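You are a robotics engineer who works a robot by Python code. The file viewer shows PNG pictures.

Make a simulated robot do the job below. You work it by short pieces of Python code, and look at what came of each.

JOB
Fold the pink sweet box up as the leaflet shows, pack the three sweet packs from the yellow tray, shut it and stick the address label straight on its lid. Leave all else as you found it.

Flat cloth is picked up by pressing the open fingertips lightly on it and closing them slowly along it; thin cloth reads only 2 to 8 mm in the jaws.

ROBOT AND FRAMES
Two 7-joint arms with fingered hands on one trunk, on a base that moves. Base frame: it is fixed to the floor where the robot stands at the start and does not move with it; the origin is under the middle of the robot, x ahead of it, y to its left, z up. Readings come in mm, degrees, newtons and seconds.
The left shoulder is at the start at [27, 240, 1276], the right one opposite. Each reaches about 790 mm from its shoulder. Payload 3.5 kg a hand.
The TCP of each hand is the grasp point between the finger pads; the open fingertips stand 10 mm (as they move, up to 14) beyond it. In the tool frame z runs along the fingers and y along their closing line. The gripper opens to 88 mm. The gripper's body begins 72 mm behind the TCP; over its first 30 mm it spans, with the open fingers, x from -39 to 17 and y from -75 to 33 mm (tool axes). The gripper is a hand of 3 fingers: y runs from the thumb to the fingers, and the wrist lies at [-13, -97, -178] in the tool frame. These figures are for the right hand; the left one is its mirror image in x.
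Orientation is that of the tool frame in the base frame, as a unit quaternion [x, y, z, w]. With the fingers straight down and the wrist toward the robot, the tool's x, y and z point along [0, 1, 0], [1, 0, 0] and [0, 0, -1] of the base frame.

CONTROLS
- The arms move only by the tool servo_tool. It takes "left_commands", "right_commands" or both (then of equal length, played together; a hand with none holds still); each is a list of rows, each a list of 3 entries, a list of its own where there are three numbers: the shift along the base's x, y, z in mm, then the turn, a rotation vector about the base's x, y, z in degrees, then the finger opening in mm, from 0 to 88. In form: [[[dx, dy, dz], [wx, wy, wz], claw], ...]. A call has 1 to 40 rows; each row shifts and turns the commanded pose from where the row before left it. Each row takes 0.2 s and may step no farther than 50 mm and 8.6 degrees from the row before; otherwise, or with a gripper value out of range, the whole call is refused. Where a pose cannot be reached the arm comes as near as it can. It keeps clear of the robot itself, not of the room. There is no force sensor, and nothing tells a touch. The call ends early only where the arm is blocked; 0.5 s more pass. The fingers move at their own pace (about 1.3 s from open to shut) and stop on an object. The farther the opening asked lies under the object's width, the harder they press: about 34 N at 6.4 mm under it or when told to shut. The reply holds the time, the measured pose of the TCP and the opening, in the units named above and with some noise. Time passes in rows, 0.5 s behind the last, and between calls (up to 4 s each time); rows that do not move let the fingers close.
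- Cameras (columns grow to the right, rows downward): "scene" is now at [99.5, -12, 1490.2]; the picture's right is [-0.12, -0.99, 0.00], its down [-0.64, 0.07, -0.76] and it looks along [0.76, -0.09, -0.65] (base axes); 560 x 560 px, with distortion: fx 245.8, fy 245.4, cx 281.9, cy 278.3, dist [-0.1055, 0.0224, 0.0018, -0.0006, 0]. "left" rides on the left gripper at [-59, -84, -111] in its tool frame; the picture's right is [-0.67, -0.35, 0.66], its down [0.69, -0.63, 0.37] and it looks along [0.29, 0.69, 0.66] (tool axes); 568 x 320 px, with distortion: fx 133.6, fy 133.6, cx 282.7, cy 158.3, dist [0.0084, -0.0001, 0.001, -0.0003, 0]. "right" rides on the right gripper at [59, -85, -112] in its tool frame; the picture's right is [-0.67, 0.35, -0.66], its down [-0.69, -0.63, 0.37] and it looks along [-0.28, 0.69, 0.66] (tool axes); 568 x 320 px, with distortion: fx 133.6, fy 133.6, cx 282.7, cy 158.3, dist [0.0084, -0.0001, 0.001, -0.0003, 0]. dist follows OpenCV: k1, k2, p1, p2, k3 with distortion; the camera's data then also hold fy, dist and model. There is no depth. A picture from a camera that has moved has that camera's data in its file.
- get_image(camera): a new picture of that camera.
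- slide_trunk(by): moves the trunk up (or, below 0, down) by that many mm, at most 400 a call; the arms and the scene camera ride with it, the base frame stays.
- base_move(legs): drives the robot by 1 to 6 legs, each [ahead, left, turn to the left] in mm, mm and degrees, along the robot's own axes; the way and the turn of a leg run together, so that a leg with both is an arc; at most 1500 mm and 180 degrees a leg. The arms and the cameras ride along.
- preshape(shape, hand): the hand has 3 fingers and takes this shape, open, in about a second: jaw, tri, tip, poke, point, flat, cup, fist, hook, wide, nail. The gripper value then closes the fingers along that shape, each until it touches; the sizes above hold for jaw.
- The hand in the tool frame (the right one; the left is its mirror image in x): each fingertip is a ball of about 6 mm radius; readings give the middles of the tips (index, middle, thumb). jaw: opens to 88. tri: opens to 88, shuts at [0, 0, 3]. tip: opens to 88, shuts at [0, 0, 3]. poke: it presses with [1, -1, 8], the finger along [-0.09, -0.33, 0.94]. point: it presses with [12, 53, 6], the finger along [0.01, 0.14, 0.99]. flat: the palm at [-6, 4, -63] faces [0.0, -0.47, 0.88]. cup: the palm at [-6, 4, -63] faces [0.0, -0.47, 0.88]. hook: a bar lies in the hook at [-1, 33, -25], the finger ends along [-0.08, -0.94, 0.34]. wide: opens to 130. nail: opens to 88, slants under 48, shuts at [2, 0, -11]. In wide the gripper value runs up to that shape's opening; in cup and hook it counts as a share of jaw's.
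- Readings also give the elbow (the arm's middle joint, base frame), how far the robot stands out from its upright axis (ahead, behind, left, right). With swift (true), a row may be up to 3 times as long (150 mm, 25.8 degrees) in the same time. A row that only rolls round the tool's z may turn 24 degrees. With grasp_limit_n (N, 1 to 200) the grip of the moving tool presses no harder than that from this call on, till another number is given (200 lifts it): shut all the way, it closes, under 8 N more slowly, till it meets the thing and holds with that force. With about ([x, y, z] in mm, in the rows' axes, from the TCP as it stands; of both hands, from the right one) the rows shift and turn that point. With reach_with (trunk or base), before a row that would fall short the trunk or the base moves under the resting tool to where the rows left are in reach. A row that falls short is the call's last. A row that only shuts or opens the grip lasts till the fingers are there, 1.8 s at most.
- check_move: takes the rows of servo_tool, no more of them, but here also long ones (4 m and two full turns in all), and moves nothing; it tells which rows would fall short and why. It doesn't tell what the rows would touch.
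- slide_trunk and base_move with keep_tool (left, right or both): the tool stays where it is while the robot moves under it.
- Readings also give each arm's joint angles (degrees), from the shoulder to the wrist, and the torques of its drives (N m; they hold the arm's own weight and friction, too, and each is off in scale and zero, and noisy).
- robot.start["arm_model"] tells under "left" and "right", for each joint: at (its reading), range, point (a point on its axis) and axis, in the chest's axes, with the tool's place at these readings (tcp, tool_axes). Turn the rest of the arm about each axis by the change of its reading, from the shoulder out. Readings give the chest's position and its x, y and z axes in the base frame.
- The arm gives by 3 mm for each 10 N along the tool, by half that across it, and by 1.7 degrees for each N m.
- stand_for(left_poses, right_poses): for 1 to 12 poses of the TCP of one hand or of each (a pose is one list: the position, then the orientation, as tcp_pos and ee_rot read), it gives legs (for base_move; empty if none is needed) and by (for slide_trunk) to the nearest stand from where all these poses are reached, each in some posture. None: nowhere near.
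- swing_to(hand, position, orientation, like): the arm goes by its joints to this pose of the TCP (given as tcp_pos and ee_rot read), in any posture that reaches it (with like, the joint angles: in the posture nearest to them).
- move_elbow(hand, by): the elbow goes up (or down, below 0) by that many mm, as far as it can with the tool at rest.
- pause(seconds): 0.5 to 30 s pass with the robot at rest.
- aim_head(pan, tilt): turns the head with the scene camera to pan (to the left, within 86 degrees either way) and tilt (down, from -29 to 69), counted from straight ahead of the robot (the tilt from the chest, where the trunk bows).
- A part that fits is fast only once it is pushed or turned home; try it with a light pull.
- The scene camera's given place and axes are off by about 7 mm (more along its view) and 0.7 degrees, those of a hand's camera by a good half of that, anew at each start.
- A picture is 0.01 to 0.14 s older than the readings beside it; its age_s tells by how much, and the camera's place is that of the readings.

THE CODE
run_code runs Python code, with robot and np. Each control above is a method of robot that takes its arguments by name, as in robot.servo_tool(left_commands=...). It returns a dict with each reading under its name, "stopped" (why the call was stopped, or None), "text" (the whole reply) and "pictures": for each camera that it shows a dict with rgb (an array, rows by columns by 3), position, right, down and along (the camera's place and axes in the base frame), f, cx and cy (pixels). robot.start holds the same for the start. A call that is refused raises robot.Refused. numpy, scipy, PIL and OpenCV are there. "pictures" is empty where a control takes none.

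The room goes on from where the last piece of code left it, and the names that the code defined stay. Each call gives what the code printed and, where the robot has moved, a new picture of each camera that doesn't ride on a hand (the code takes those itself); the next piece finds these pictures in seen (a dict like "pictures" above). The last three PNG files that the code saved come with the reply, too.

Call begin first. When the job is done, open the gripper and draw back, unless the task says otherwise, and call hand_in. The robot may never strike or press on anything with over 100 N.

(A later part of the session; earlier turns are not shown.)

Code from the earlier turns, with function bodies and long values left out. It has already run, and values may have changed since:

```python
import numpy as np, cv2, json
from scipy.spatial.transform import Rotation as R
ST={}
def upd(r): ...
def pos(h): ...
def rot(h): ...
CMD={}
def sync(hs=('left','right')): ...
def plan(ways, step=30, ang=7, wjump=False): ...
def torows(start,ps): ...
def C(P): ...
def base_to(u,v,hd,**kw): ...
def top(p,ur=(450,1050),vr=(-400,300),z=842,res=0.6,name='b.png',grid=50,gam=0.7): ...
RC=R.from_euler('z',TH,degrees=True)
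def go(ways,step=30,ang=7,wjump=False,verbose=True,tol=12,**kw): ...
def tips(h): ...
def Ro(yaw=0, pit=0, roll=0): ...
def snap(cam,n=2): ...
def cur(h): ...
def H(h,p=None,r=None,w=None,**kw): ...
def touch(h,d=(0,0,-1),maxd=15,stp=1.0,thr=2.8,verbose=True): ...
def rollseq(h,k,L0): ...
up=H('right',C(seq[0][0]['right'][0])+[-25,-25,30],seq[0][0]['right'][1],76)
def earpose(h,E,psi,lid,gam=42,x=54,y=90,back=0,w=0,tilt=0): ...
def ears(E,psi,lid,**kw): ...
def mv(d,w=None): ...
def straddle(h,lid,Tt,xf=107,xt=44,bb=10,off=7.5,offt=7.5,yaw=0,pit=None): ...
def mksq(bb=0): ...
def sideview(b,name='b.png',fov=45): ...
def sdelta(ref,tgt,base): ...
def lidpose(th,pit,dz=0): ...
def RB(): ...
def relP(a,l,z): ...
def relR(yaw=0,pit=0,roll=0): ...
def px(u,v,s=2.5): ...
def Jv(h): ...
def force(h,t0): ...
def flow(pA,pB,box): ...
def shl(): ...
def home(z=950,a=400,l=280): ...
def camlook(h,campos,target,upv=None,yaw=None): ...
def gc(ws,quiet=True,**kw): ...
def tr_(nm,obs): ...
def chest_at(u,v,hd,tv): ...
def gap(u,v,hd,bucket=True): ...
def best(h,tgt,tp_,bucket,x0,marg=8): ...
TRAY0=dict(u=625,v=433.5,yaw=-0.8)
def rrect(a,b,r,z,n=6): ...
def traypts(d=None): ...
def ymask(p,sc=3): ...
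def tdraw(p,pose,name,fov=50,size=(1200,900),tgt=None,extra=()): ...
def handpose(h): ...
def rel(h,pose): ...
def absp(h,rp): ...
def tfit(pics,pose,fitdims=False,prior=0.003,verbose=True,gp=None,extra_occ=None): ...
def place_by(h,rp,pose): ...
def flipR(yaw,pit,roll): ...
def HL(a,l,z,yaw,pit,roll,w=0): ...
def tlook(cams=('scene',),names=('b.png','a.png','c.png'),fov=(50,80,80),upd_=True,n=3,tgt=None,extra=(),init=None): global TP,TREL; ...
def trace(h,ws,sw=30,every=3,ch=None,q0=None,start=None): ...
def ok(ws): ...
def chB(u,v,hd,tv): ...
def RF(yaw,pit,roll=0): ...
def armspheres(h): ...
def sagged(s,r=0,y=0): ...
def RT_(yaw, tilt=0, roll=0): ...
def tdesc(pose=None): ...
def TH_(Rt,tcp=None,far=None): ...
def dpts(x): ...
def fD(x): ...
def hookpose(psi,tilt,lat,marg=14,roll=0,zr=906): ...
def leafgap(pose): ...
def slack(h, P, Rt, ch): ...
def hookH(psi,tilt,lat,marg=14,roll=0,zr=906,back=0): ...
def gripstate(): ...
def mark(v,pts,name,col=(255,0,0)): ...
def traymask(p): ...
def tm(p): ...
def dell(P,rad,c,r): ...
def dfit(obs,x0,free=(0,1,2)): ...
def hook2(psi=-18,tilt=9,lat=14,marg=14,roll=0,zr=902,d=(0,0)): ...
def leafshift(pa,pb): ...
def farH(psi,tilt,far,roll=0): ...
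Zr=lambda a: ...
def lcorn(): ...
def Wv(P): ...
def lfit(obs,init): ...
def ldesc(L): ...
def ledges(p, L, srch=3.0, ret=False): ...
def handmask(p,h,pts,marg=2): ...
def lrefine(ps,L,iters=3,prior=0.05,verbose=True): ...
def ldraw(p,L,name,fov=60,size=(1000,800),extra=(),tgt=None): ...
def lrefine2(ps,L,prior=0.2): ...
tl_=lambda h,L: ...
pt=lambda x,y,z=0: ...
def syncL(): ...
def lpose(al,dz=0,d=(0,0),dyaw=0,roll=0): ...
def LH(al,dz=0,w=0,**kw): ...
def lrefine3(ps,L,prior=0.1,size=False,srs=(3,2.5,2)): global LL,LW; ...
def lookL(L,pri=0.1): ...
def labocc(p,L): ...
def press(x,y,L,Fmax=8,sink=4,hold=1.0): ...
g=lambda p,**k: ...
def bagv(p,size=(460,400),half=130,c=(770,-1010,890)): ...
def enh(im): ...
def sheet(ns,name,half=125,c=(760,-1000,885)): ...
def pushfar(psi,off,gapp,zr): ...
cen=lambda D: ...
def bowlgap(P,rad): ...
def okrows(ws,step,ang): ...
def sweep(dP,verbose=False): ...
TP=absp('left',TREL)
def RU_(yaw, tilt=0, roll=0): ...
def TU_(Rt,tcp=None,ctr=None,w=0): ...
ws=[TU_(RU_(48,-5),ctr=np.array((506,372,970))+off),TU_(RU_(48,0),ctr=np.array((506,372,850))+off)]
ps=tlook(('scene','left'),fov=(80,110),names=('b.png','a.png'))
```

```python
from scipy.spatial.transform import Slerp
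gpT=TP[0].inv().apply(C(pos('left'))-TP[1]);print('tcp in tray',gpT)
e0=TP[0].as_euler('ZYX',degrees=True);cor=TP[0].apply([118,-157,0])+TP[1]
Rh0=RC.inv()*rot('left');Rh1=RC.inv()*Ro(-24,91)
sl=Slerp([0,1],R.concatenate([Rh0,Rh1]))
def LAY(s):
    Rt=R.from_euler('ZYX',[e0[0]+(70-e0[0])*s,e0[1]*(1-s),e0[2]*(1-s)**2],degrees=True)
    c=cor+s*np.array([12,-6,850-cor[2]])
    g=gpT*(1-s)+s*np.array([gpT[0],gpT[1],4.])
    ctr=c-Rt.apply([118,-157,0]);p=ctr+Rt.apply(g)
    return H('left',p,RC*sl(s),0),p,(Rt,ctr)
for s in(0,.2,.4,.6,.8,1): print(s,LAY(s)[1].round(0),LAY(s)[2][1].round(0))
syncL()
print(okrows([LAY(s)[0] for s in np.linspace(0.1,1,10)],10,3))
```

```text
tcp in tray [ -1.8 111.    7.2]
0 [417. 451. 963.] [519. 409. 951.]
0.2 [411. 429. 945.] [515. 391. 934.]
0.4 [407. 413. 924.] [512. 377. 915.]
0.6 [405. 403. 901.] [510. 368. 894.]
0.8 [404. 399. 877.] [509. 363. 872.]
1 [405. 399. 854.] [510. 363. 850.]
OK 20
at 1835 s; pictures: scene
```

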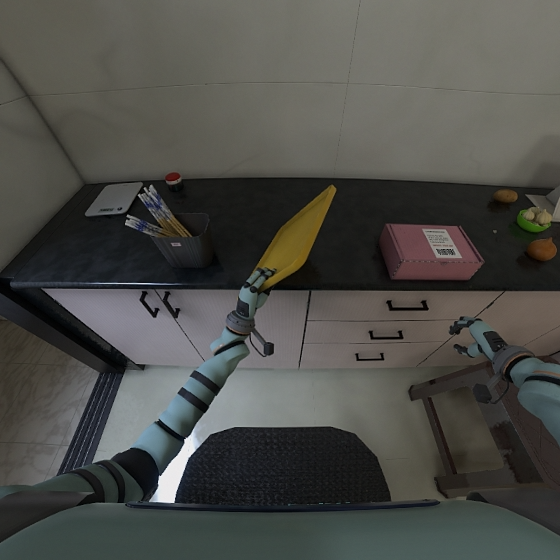

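```python
gc([LAY(s)[0] for s in (0.1,0.2,0.3,0.4)],step=6,ang=2)
ps=tlook(('scene','left'),fov=(80,110),names=('b.png','a.png'),init=LAY(0.4)[2])
def crn():
    print(TP[0].as_euler('ZYX',degrees=True).round(1),TP[1].round(0),'w',ST['left_width'],[(TP[0].apply([sx*118,sy*157,0])+TP[1]).round(0).tolist() for sx,sy in((1,1),(1,-1),(-1,-1),(-1,1))])
crn()
```

```text
left at [406.6 413.9 924.8] err [-0.5  0.9  0.7] rot err 0.9 w 0.0 sw 2 q [9, 0, -28, 81, -12, 55, -11]
tray t [514.8 376.7 922.4] euler ZYX [72.6 36.9 -1. ] res 0.55 n [110, 96] 
sag [ -2.8  16.9 -31.7] tips in tray [[-5.8, 112.7, 7.2], [9.7, 113.1, 9.9], [-6.9, 116.4, -2.2]] zmin 850
[72.6 36.9 -1. ] [515. 377. 922.] w 0.0 [[393.0, 512.0, 849.0], [693.0, 421.0, 854.0], [637.0, 241.0, 995.0], [336.0, 332.0, 991.0]]
at 1838 s; pictures: scene, b.png, a.png
```

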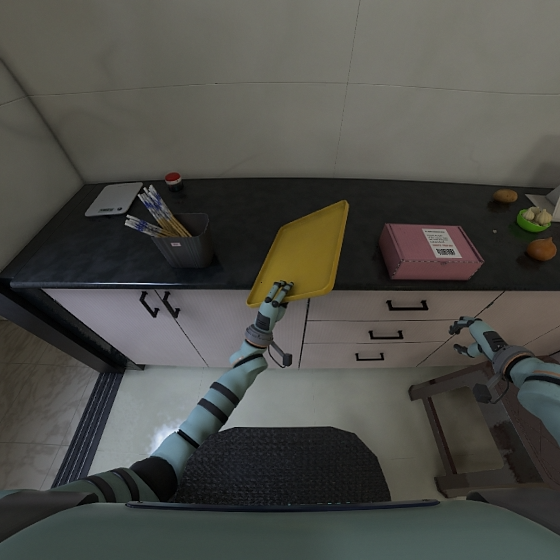

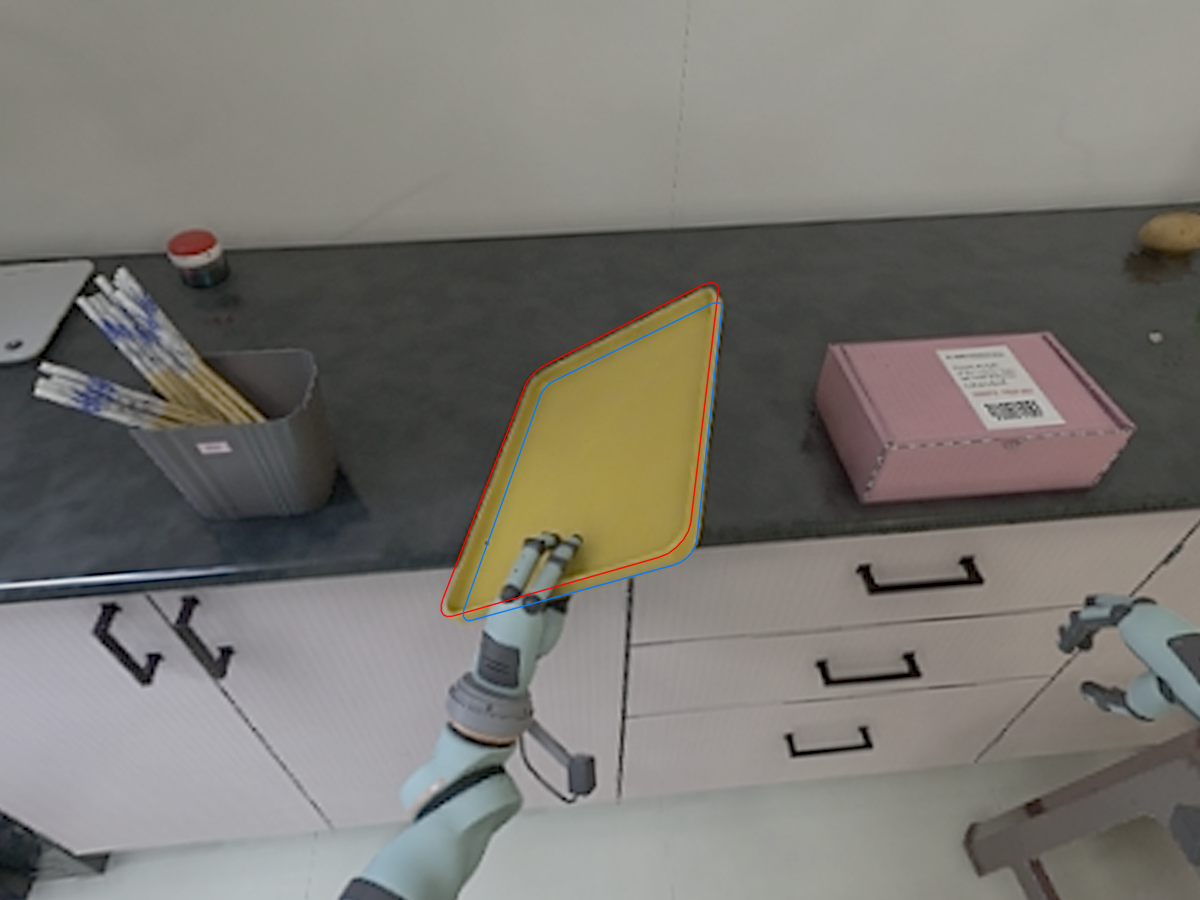

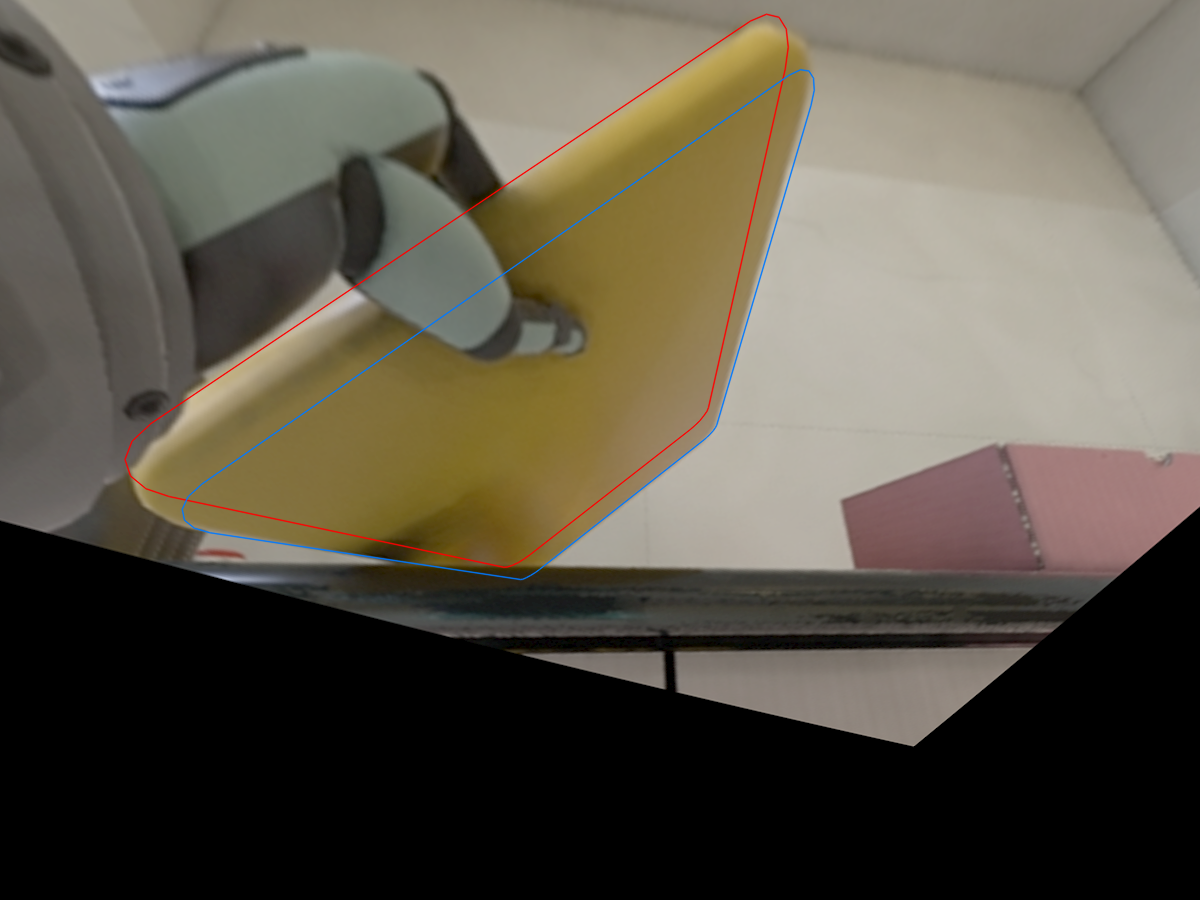

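```python
def LAY2(s):
    w,p,tp=LAY(s);d=np.array([10,4,0])*max(0,(s-0.4)/0.6)
    return H('left',p+d,w['left'][1],0),p+d,(tp[0],tp[1]+d)
gc([LAY2(s)[0] for s in (0.5,0.6,0.7,0.8,0.85)],step=6,ang=2)
ps=tlook(('scene','left'),fov=(80,110),names=('b.png','a.png'),init=LAY2(0.85)[2])
crn()
```

```text
left at [410.5 401.9 871.6] err [-1.3  0.4  0.5] rot err 0.8 w 0.0 sw 5 q [14, -1, -34, 67, -4, 65, -30]
tray t [523.2 370.6 868.1] euler ZYX [75.   9.5 -0.3] res 0.35 n [111, 92] 
sag [-0.4 12.1 -8.6] tips in tray [[-7.1, 115.0, 7.5], [9.1, 115.1, 8.5], [-6.4, 116.6, -2.1]] zmin 848
[75.   9.5 -0.3] [523. 371. 868.] w 0.0 [[402.0, 523.0, 848.0], [705.0, 443.0, 849.0], [645.0, 218.0, 888.0], [341.0, 299.0, 887.0]]
at 1841 s; pictures: scene, b.png, a.png
```

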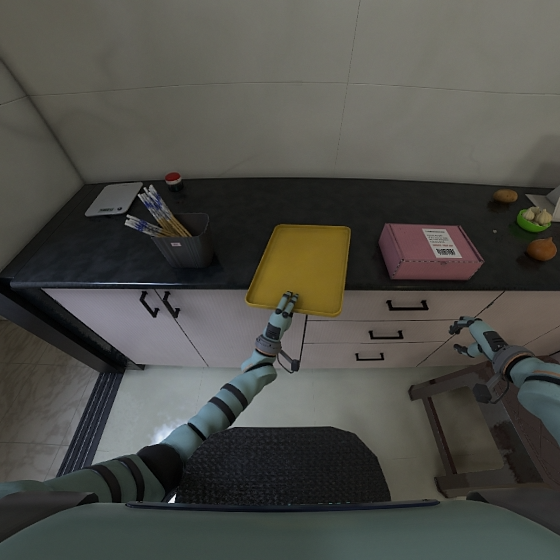

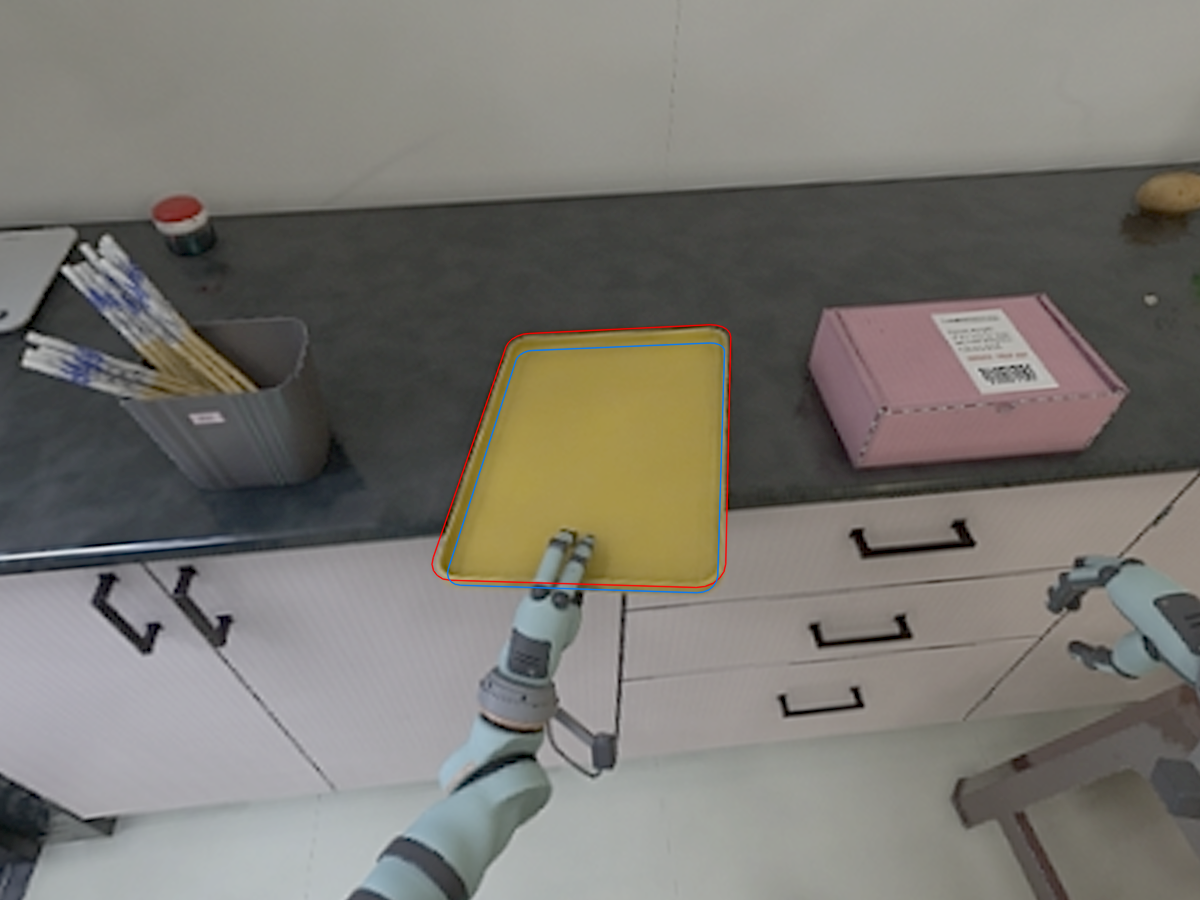

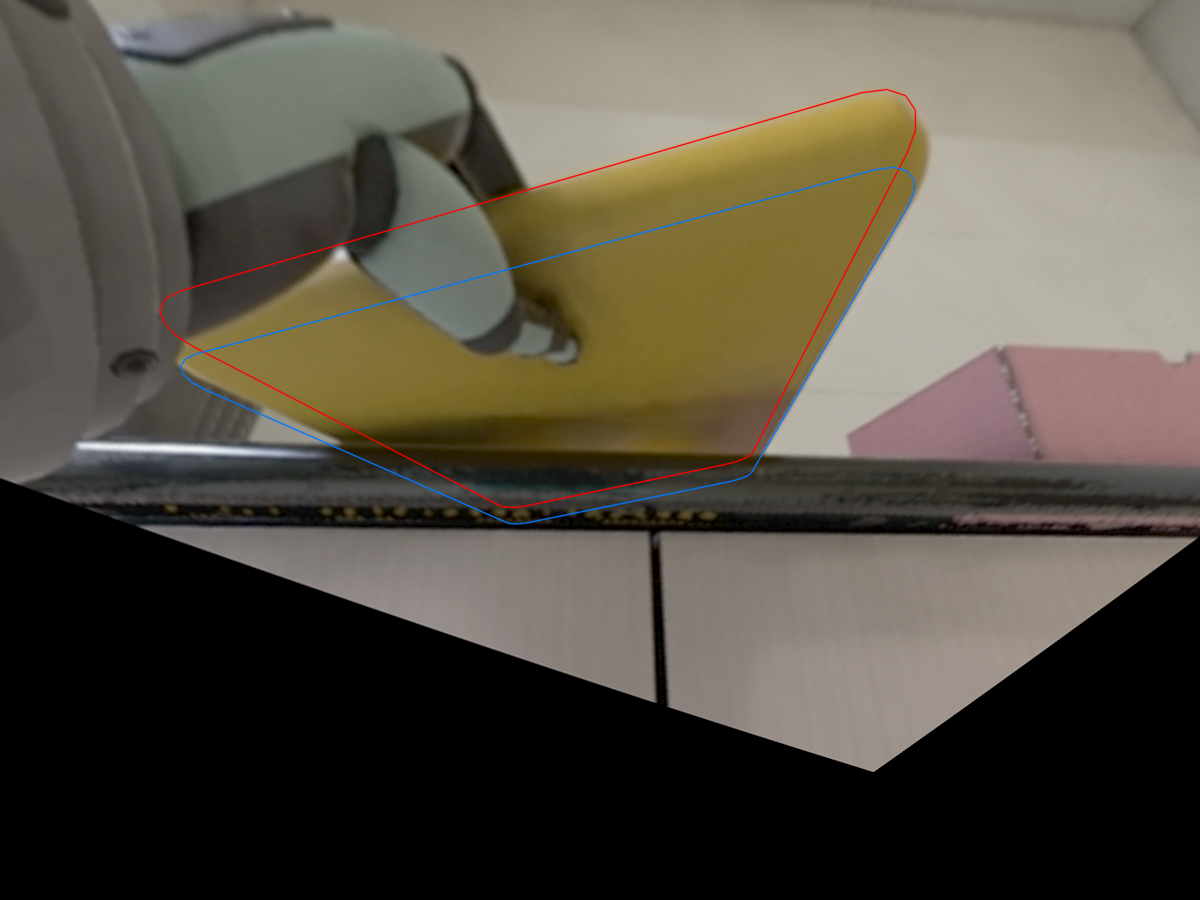

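```python
gc([LAY2(s)[0] for s in (0.92,1.0)],step=4,ang=2)
ps=tlook(('scene','left'),fov=(80,110),names=('b.png','a.png'),init=LAY2(1)[2])
crn()
```

```text
left at [413.5 403.4 855. ] err [-1.7  0.1  1. ] rot err 0.5 w 0.1 sw 7 q [16, -1, -35, 62, -2, 70, -34]
tray t [527.8 375.7 850.6] euler ZYX [76.1  1.4 -0.6] res 0.42 n [112, 92] 
sag [-0.  11.3 -1.5] tips in tray [[-5.6, 116.0, 9.8], [7.0, 116.3, 9.9], [-5.2, 116.0, 0.6]] zmin 846
[76.1  1.4 -0.6] [528. 376. 851.] w 0.1 [[404.0, 528.0, 846.0], [709.0, 453.0, 850.0], [652.0, 224.0, 855.0], [347.0, 299.0, 852.0]]
at 1843 s; pictures: scene, b.png, a.png
```

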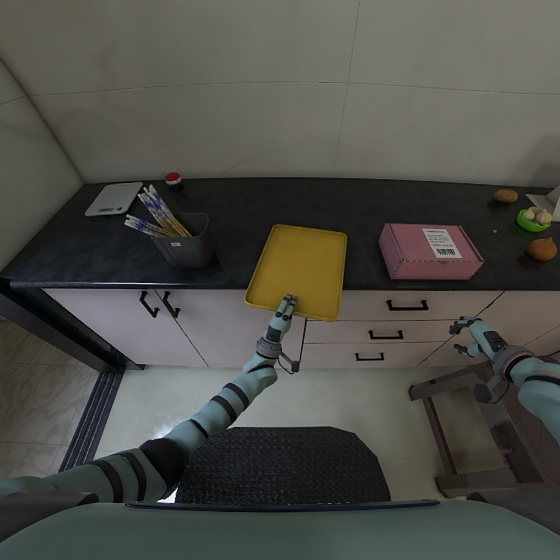

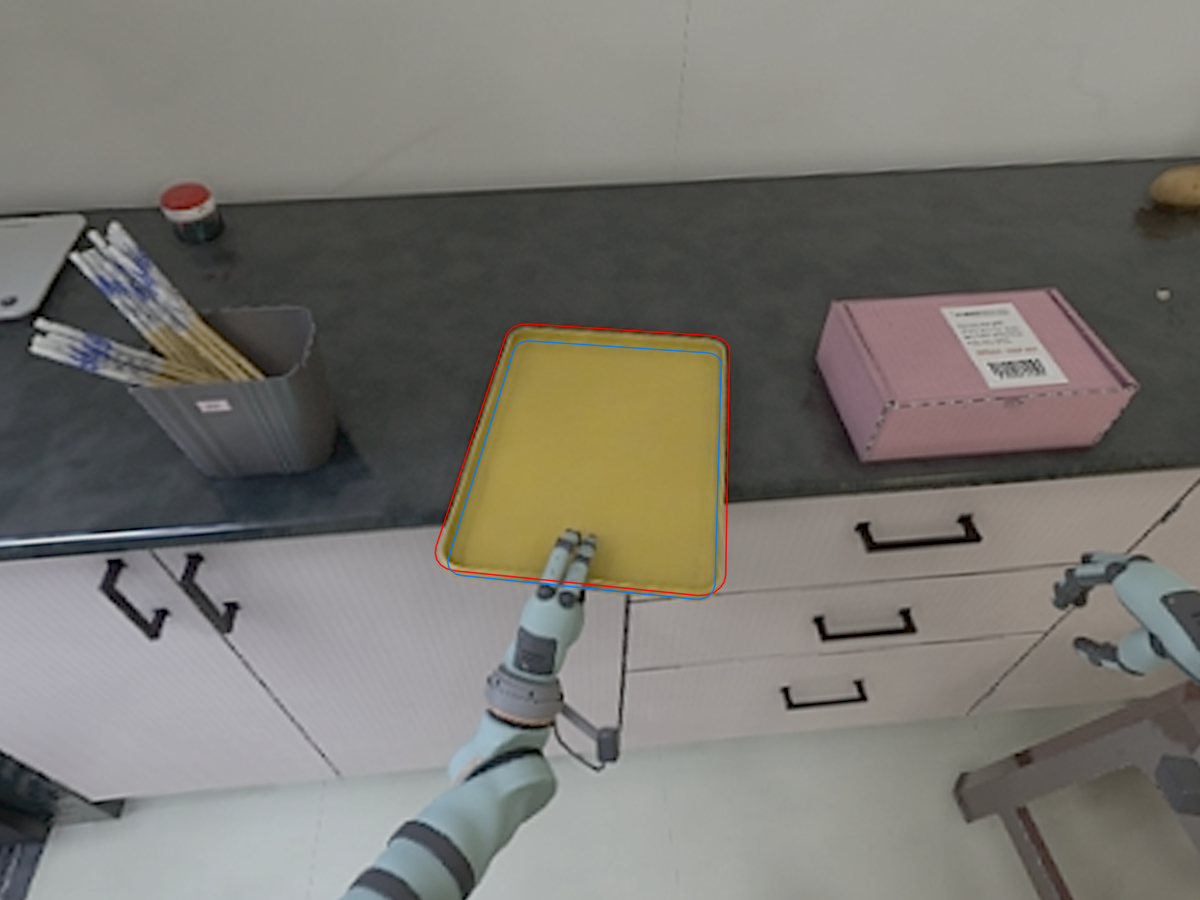

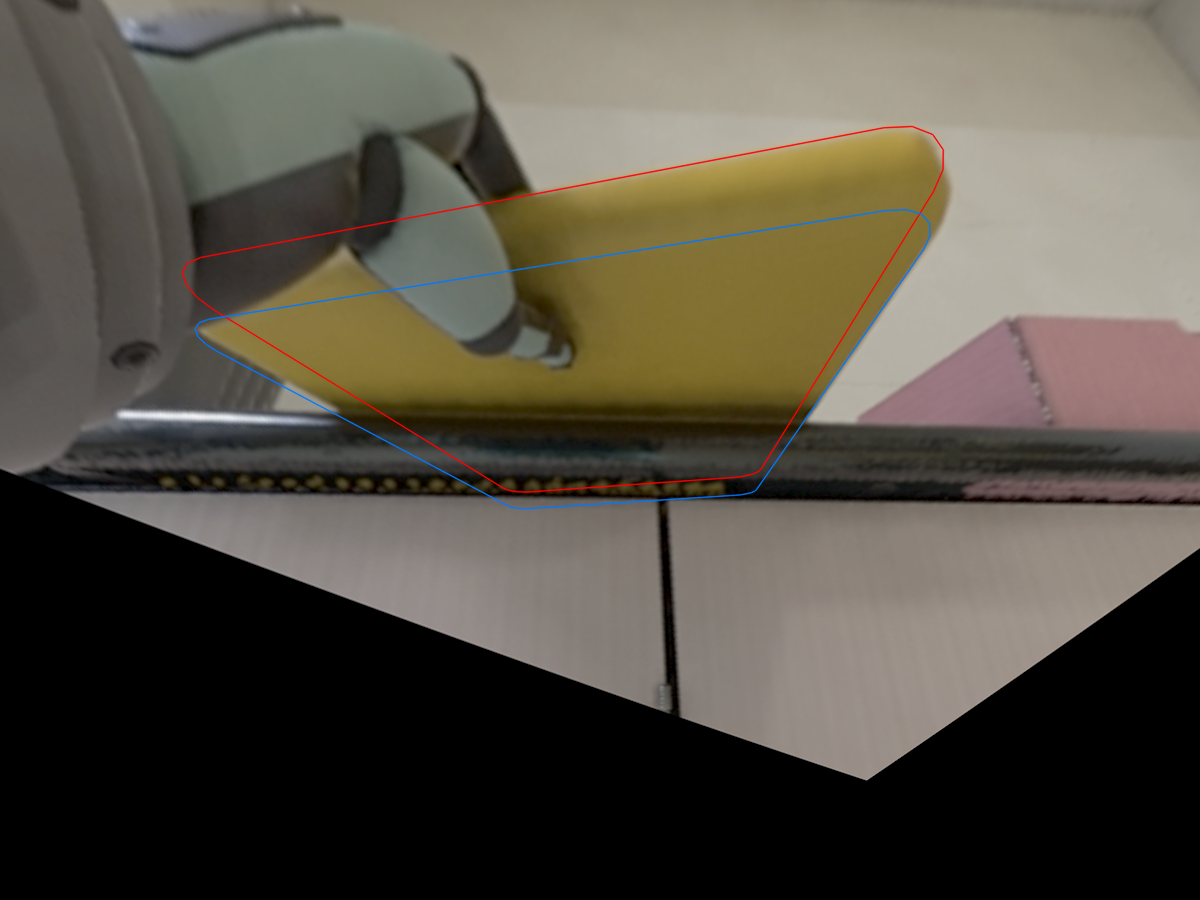

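```python
go([H('left',w=25)],verbose=False);go([H('left',w=76)])
p0=cur('left');zc=(RC.inv()*rot('left')).apply([0,0,1])
gc([H('left',p0-zc*[1,1,0]*100+[0,0,6])],step=12)
p=snap('scene',3);TP=tfit([p],TP);crn();tdraw(p,TP,'b.png',fov=80)
```

```text
left at [413.1 402.4 856.3] err [-2.1 -0.9  2.3] rot err 0.5 w 77.3 sw 7 q [16, -1, -35, 62, -2, 69, -34]
left at [323.9 444.2 861. ] err [-0.3 -0.5  1. ] rot err 0.4 w 78.0 sw 2 q [-2, 7, -39, 84, -4, 66, -34]
tray t [533.7 376.3 843.1] euler ZYX [75.7  0.1 -1.3] res 0.16 n [118] 
[75.7  0.1 -1.3] [534. 376. 843.] w 78.0 [[411.0, 529.0, 839.0], [715.0, 452.0, 846.0], [657.0, 223.0, 847.0], [352.0, 301.0, 840.0]]
at 1848 s; pictures: scene, b.png
```

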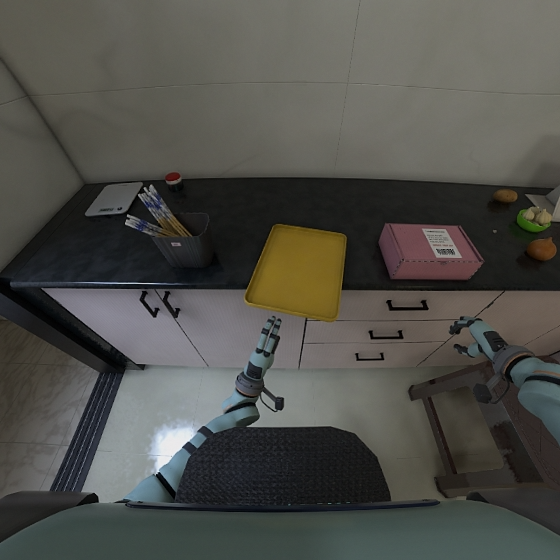

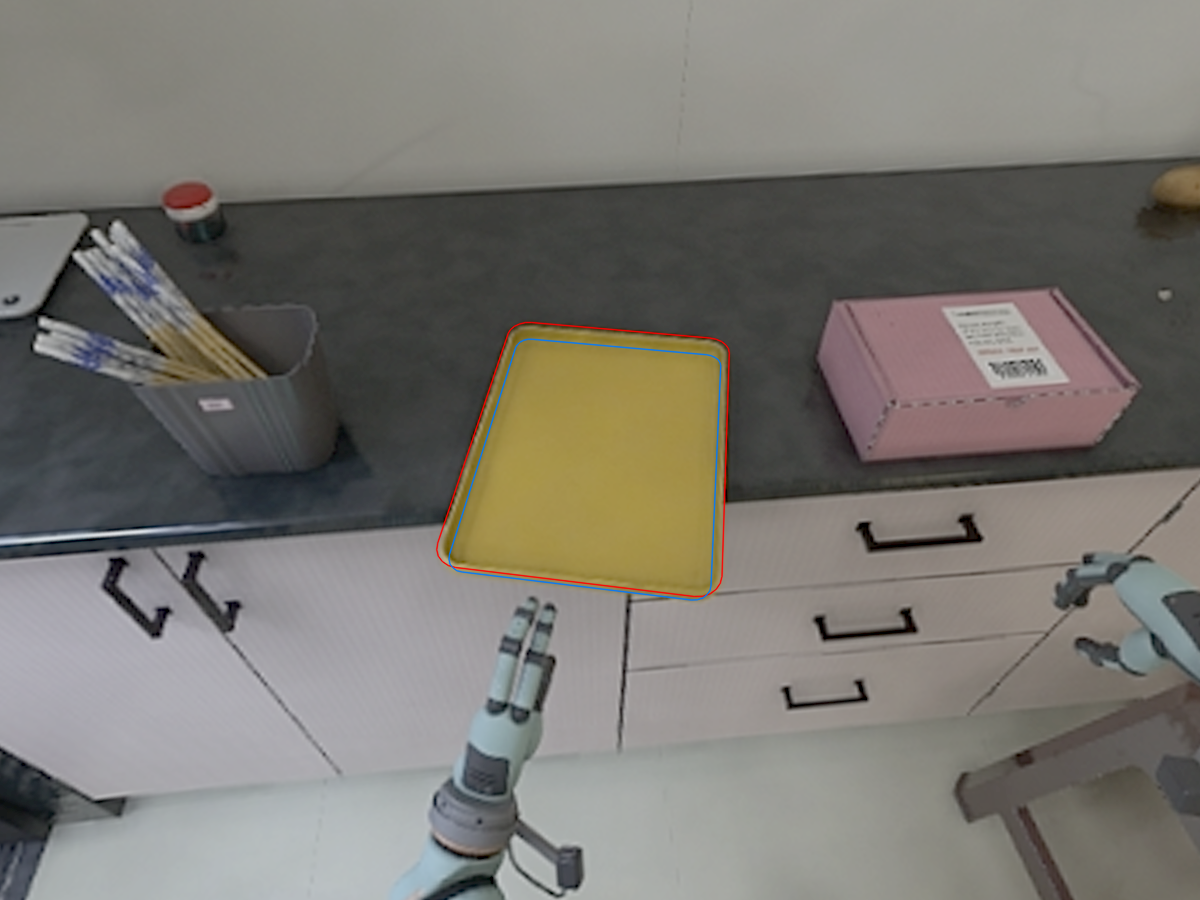

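```python
TPn=(R.from_euler('z',75.9,degrees=True),np.array([528.,376,850]))
print(TRAY0[0].as_euler('ZYX',degrees=True),TRAY0[1])
gpt=np.array([0,-15,0.])
def DR(yaw,c,hy0,z=863,w=70,pit=0):
    Rt=R.from_euler('z',yaw,degrees=True);p=np.array([c[0],c[1],0])+Rt.apply(gpt);p[2]=z
    return H('left',p,Ro(hy0+yaw-75.9,pit),w)
up=[H('left',(324,444,960),Ro(-24,80),70),H('left',(420,410,980),Ro(0,35),70)]
for hy0 in (10,25,38):
    ws=up+[DR(75.9,(528,376),hy0,z=920),DR(75.9,(528,376),hy0),DR(65,(590,385),hy0),DR(30,(615,395),hy0),DR(-0.8,(625,410),hy0),DR(-0.8,(625,433.5),hy0)]
    print(hy0,okrows(ws,48,8.5))
```

```text
Traceback (most recent call last):
  File "code367", line 3, in <module>
    print(TRAY0[0].as_euler('ZYX',degrees=True),TRAY0[1])
          ~~~~~^^^
KeyError: 0
at 1848 s; pictures: none, as the robot has not moved
```

```python
print(TRAY0)
gpt=np.array([0,-15,0.])
def DR(yaw,c,hy0,z=863,w=70,pit=0):
    Rt=R.from_euler('z',yaw,degrees=True);p=np.array([c[0],c[1],0])+Rt.apply(gpt);p[2]=z
    return H('left',p,Ro(hy0+yaw-75.9,pit),w)
up=[H('left',(324,444,960),Ro(-24,80),70),H('left',(420,410,980),Ro(0,35),70)]
for hy0 in (10,25,38):
    ws=up+[DR(75.9,(528,376),hy0,z=920),DR(75.9,(528,376),hy0),DR(65,(590,385),hy0),DR(30,(615,395),hy0),DR(-0.8,(625,410),hy0),DR(-0.8,(625,433.5),hy0)]
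    print(hy0,okrows(ws,48,8.5))
```

```text
{'u': 625, 'v': 433.5, 'yaw': -0.8}
10 left hand would fall short: row 18, 21, 22, 23, 24, 25, 26, 27, 28 (row 18: joint 5 at its end (1 is at the sh
25 left hand would fall short: row 19, 24, 25, 26, 27, 28, 29 (row 19: joint 5 at its end (1 is at the shoulder);
38 left hand would fall short: row 19, 20, 28, 29, 30 (row 19: joint 5 at its end (1 is at the shoulder); short b
at 1848 s; pictures: scene
```

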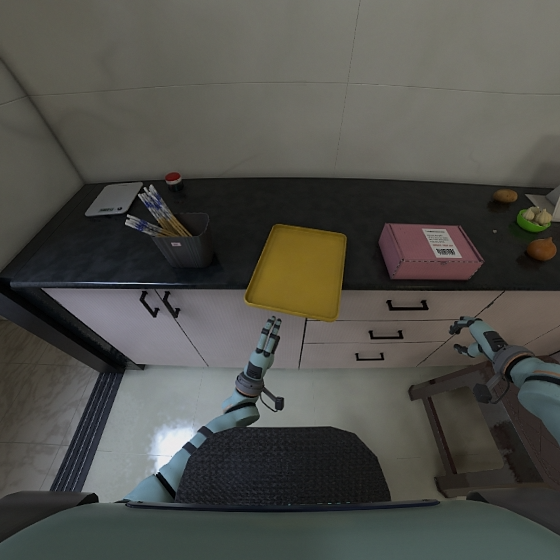

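```python
def DR(yaw,c,hy0,z=863,w=70,pit=0):
    Rt=R.from_euler('z',yaw,degrees=True);p=np.array([c[0],c[1],0])+Rt.apply(gpt);p[2]=z
    return H('right',p,Ro(hy0+yaw-75.9,pit),w)
def okR(ws,step=48,ang=8.5):
    pl=plan(ws,step,ang,False)['right']
    if len(pl)>40: return 'long %d'%len(pl)
    t=robot.check_move(right_commands=torows(CMD['right'],pl))['text']
    return ('OK %d'%len(pl)) if 'short' not in t else t[:260]
sync()
upR=[H('right',(300,100,1000),Ro(10,20),70),H('right',(420,280,1000),Ro(30,10),70)]
for hy0 in (40,55,70,85):
    ws=upR+[DR(75.9,(528,376),hy0,z=920),DR(75.9,(528,376),hy0),DR(65,(590,385),hy0),DR(30,(615,395),hy0),DR(-0.8,(625,410),hy0),DR(-0.8,(625,433.5),hy0)]
    print(hy0,okR(ws))
print(cur('right'))
```

```text
40 right hand would fall short: row 9, 10, 11, 12, 13, 14, 15, 16, 17, 18, 19, 20, 21, 22, 23, 24, 25, 26 (row 9: joint 1, 2 at its end (1 is at the shoulder); short by 38.0 mm and 3.0 degrees; the last pose is in reach with the trunk moved by -150.0 mm; with rea
55 right hand would fall short: row 9, 10, 11, 12, 13, 14, 15, 16, 17, 18, 19, 20, 21, 22, 23, 24, 25, 26 (row 9: joint 1, 2 at its end (1 is at the shoulder); short by 37.0 mm and 6.0 degrees; the last pose is in reach with the trunk moved by -150.0 mm; with rea
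70 right hand would fall short: row 9, 10, 11, 12, 13, 14, 15, 16, 17, 18, 19, 20, 21, 22, 23, 24, 25, 26, 27 (row 9: joint 1, 2 at its end (1 is at the shoulder); short by 28.0 mm and 7.0 degrees; another posture of the arm reaches the last pose; with reach_with
85 right hand would fall short: row 9, 10, 11, 12, 13, 14, 15, 16, 17, 18, 19, 20, 21, 22, 23, 24, 25, 26, 27, 28, 29 (row 9: joint 1, 2 at its end (1 is at the shoulder); short by 18.0 mm and 5.0 degrees; another posture of the arm reaches the last pose; with re
[273.6  50.1 900.7]
at 1848 s; pictures: scene
```

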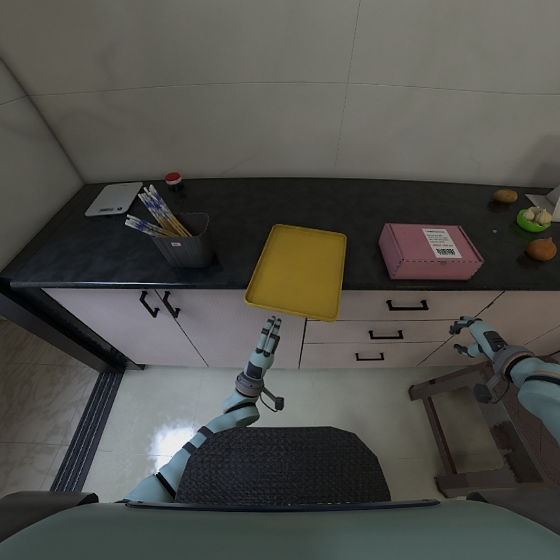

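```python
res=[]
for nm,upR in {'a':[H('right',(400,150,930),Ro(10,30),70),H('right',(480,280,930),Ro(25,15),70)],
            'b':[H('right',(400,120,930),Ro(0,45),70),H('right',(500,280,930),Ro(15,25),70)],
            'c':[H('right',(400,180,920),Ro(0,40),70),H('right',(520,320,920),Ro(10,20),70)]}.items():
    for hy0 in (25,40,55):
        ws=upR+[DR(75.9,(528,376),hy0,z=905),DR(75.9,(528,376),hy0),DR(65,(590,385),hy0),DR(30,(615,395),hy0),DR(-0.8,(625,410),hy0),DR(-0.8,(625,433.5),hy0)]
        print(nm,hy0,okR(ws))
print(ST['right_joint angles']);print(gap(0,433,0).min())
```

```text
a 25 right hand would fall short: row 20, 21, 22, 23, 24 (row 20: the arm is stretched; short by 2.0 mm and 3.0 degrees; the last pose is in reach with the trunk moved by -100.0 mm; with reach_with the robot looks for a place from which the rows are in reach)
right
a 40 right hand would fall short: row 22, 23, 24 (row 22: the arm is stretched; short by 4.0 mm and 6.0 degrees; the last pose is in reach with the trunk moved by -150.0 mm; with reach_with the robot looks for a place from which the rows are in reach)
right fingert
a 55 right hand would fall short: row 25 (row 25: the arm is stretched; short by 21.0 mm and 0.0 degrees; the last pose is in reach with the trunk moved by -100.0 mm; with reach_with the robot looks for a place from which the rows are in reach)
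right fingertips at 
b 25 right hand would fall short: row 21, 22, 23, 24, 25 (row 21: the arm is stretched; short by 2.0 mm and 3.0 degrees; the last pose is in reach with the trunk moved by -100.0 mm; with reach_with the robot looks for a place from which the rows are in reach)
right
b 40 right hand would fall short: row 24, 25, 26 (row 24: the arm is stretched; short by 3.0 mm and 6.0 degrees; the last pose is in reach with the trunk moved by -150.0 mm; with reach_with the robot looks for a place from which the rows are in reach)
right fingert
b 55 right hand would fall short: row 27 (row 27: the arm is stretched; short by 21.0 mm and 0.0 degrees; the last pose is in reach with the trunk moved by -100.0 mm; with reach_with the robot looks for a place from which the rows are in reach)
right fingertips at 
c 25 right hand would fall short: row 20, 21, 22, 23, 24 (row 20: the arm is stretched; short by 3.0 mm and 3.0 degrees; the last pose is in reach with the trunk moved by -100.0 mm; with reach_with the robot looks for a place from which the rows are in reach)
right
c 40 right hand would fall short: row 24, 25, 26 (row 24: the arm is stretched; short by 3.0 mm and 7.0 degrees; the last pose is in reach with the trunk moved by -150.0 mm; with reach_with the robot looks for a place from which the rows are in reach)
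right fingert
c 55 right hand would fall short: row 27 (row 27: the arm is stretched; short by 22.0 mm and 0.0 degrees; the last pose is in reach with the trunk moved by -100.0 mm; with reach_with the robot looks for a place from which the rows are in reach)
right fingertips at 
[-29.6, 43.9, 17.3, 139.2, 45.7, -54.3, 36.0]
516.0
at 1848 s; pictures: scene
```

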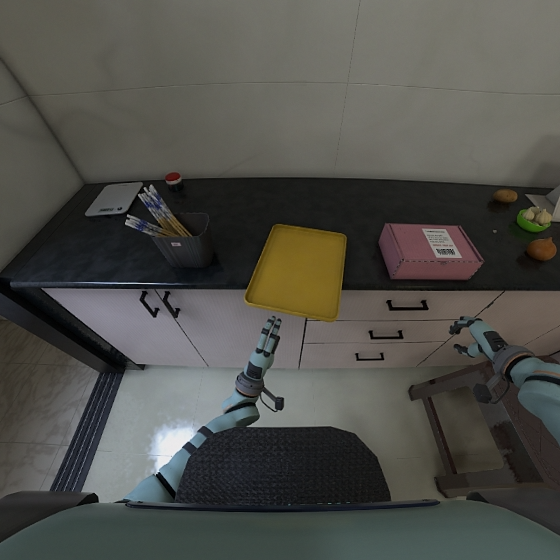

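```python
wl=[H('left',(290,560,880),Ro(-15,90),70),H('left',(290,680,900),Ro(-5,90),70)]
print(okrows(wl,30,6));gc(wl,step=30,ang=6)
base_to(-15,490,-0.3);sync();shl()
upR=[H('right',(430,190,930),Ro(10,30),70),H('right',(500,300,930),Ro(25,15),70)]
for hy0 in (40,55):
    ws=upR+[DR(75.9,(528,376),hy0,z=905),DR(75.9,(528,376),hy0),DR(65,(590,385),hy0),DR(30,(615,395),hy0),DR(-0.8,(625,410),hy0),DR(-0.8,(625,433.5),hy0)]
    print(hy0,okR(ws))
p=snap('scene',3);TP=tfit([p],TPn);crn();print(cur('right'))
```

```text
OK 10
left at [289.4 679.5 899.7] err [-0.6 -0.5 -0.3] rot err 0.1 w 71.1 sw 39 q [-21, 24, -19, 106, 9, 66, -34]
base [-11.8 487.2   0. ] -0.1999999999999993
travel [-255.0, 200.0] chest [  -1.    3. 1179.] shoulders [[37.0, 242.0, 1176.0], [38.0, -236.0, 1176.0]] bow 6.1 out [375.0, 259.0, 420.0, 522.0]
40 OK 22
55 OK 23
tray t [533.1 375.3 842.8] euler ZYX [76.  -0.1 -1.4] res 0.19 n [118] 
[76.  -0.1 -1.4] [533. 375. 843.] w 71.1 [[409.0, 528.0, 839.0], [714.0, 452.0, 847.0], [657.0, 223.0, 846.0], [352.0, 299.0, 839.0]]
[322.8 109.  900.7]
at 1853 s; pictures: scene
```

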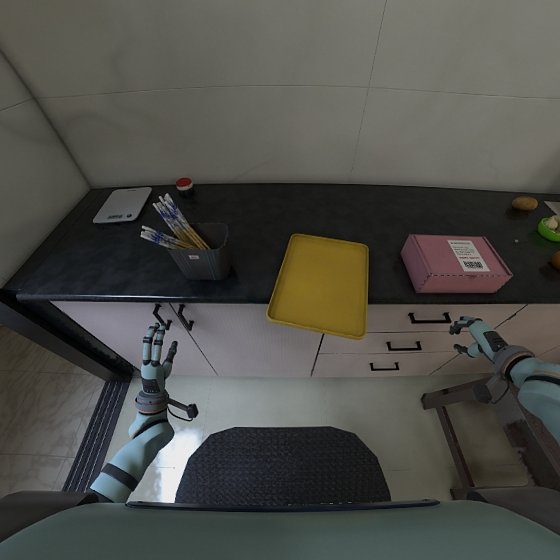

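```python
HY=48
gc(upR+[DR(75.9,(528,376),HY,z=900),DR(75.9,(528,376),HY,z=870)],step=25,ang=6)
print(tips('right').round(1))
t0=np.array(ST['right_joint torques'])
touch('right',maxd=14,stp=1.0,thr=2.5);print(force('right',t0))
p=snap('scene',3);tdraw(p,TPn,'b.png',fov=80)
```

```text
right at [541.9 372.4 869.6] err [-0.6  0.  -0.4] rot err 0.4 w 68.2 sw 50 q [46, 33, -32, 87, 78, -80, 13]
[[565.1 406.9 866.5]
 [575.1 395.7 866.2]
 [514.1 341.2 868.5]]
right touch [(-1.3, 864.2, 13.4), (0.1, 864.6, 13.6), (1.4, 864.9, 13.7), (0.9, 863.6, 13.7), (0.8, 862.3, 13.6), (1.3, 861.9, 13.7), (1.5, 861.1, 12.2), (2.1, 860.8, 12.0), (2.7, 860.6, 10.5)] 
 tips [[566.6, 405.6, 860.9], [577.5, 394.8, 860.6], [515.6, 339.9, 862.3]] cmd [542.5 372.3 861. ]
[ 1.8  1.5 -7. ]
at 1861 s; pictures: scene, b.png
```

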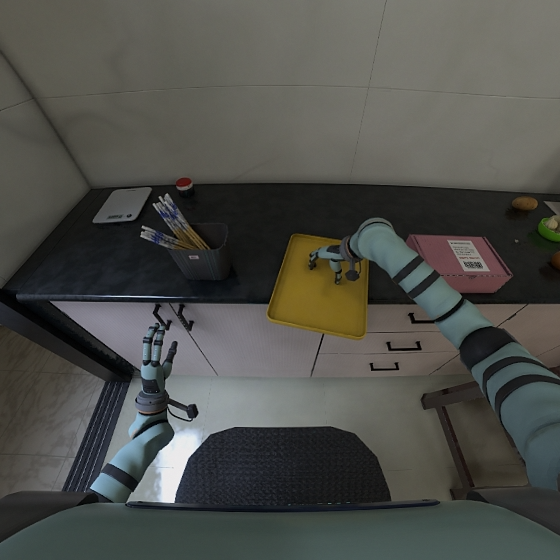

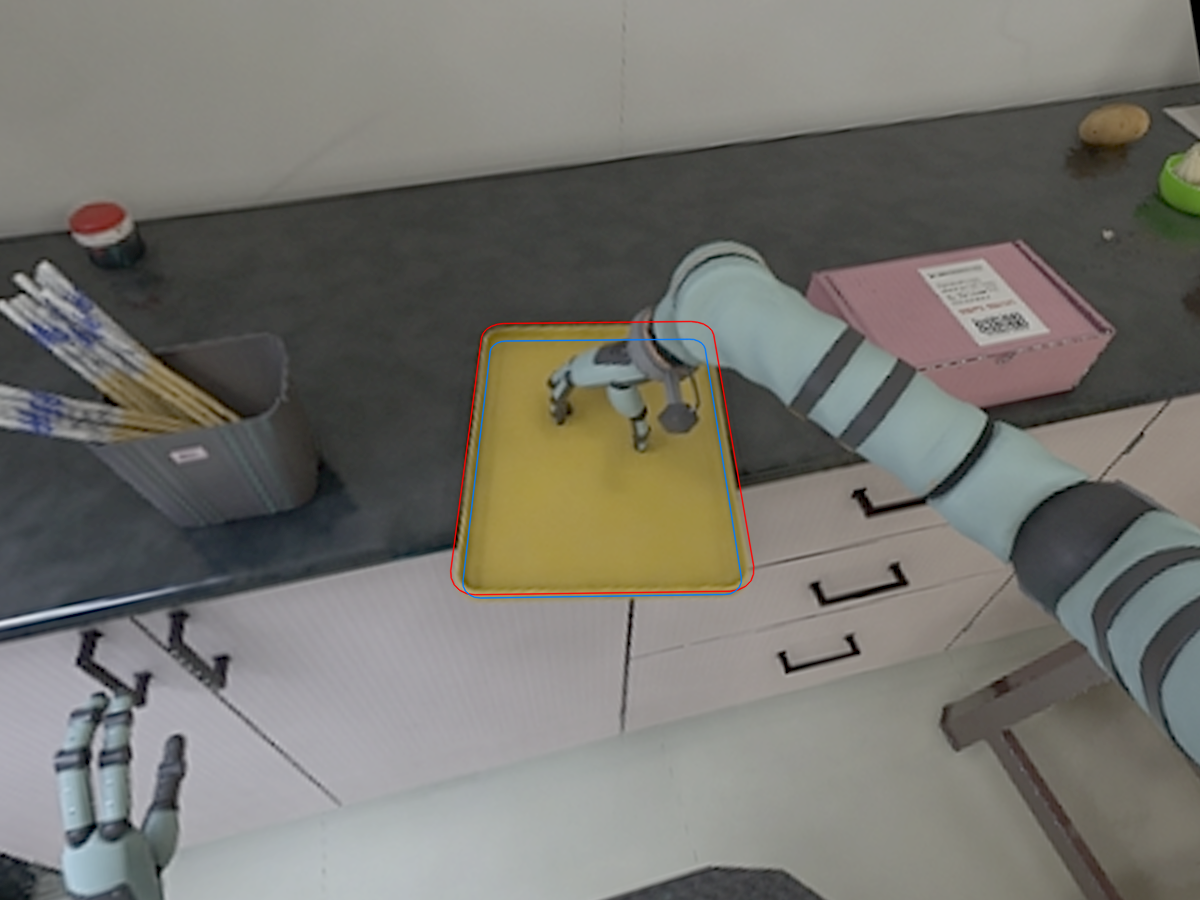

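```python
gc([DR(75.9,(528,376),HY,z=859.5,pit=1.5)],step=5);print(tips('right').round(1),force('right',t0))
gc([DR(68,(590,385),HY,z=859.5,pit=1.5)],step=8,ang=2);print(tips('right').round(1),force('right',t0))
def tl(yaw,c,nm='b.png'):
    global TP
    p=snap('scene',3);TP=tfit([p],(R.from_euler('z',yaw,degrees=True),np.array([c[0]+5,c[1],844.])));crn();tdraw(p,TP,nm,fov=80);return p
p=tl(68,(590,385))
```

```text
right at [543.6 371.3 863.4] err [ 1.  -1.   3.9] rot err 0.4 w 68.8 sw 50 q [45, 33, -31, 87, 77, -77, 11]
[[566.9 405.8 861.5]
 [577.5 396.3 861.1]
 [515.7 340.3 861.1]] [ 0.6  0.1 -6.9]
right at [601.7 380.4 863.5] err [-2.2  1.   4. ] rot err 0.3 w 70.5 sw 47 q [53, 27, -32, 70, 71, -73, 11]
[[629.5 411.4 861.5]
 [639.9 400.2 861.1]
 [571.2 353.1 859.9]] [ 5.2  2.2 -6.5]
tray t [533.7 375.8 842.4] euler ZYX [76.1 -0.1 -1.1] res 0.14 n [89] 
[76.1 -0.1 -1.1] [534. 376. 842.] w 71.1 [[410.0, 528.0, 839.0], [714.0, 453.0, 846.0], [658.0, 224.0, 845.0], [353.0, 299.0, 839.0]]
at 1864 s; pictures: scene, b.png
```

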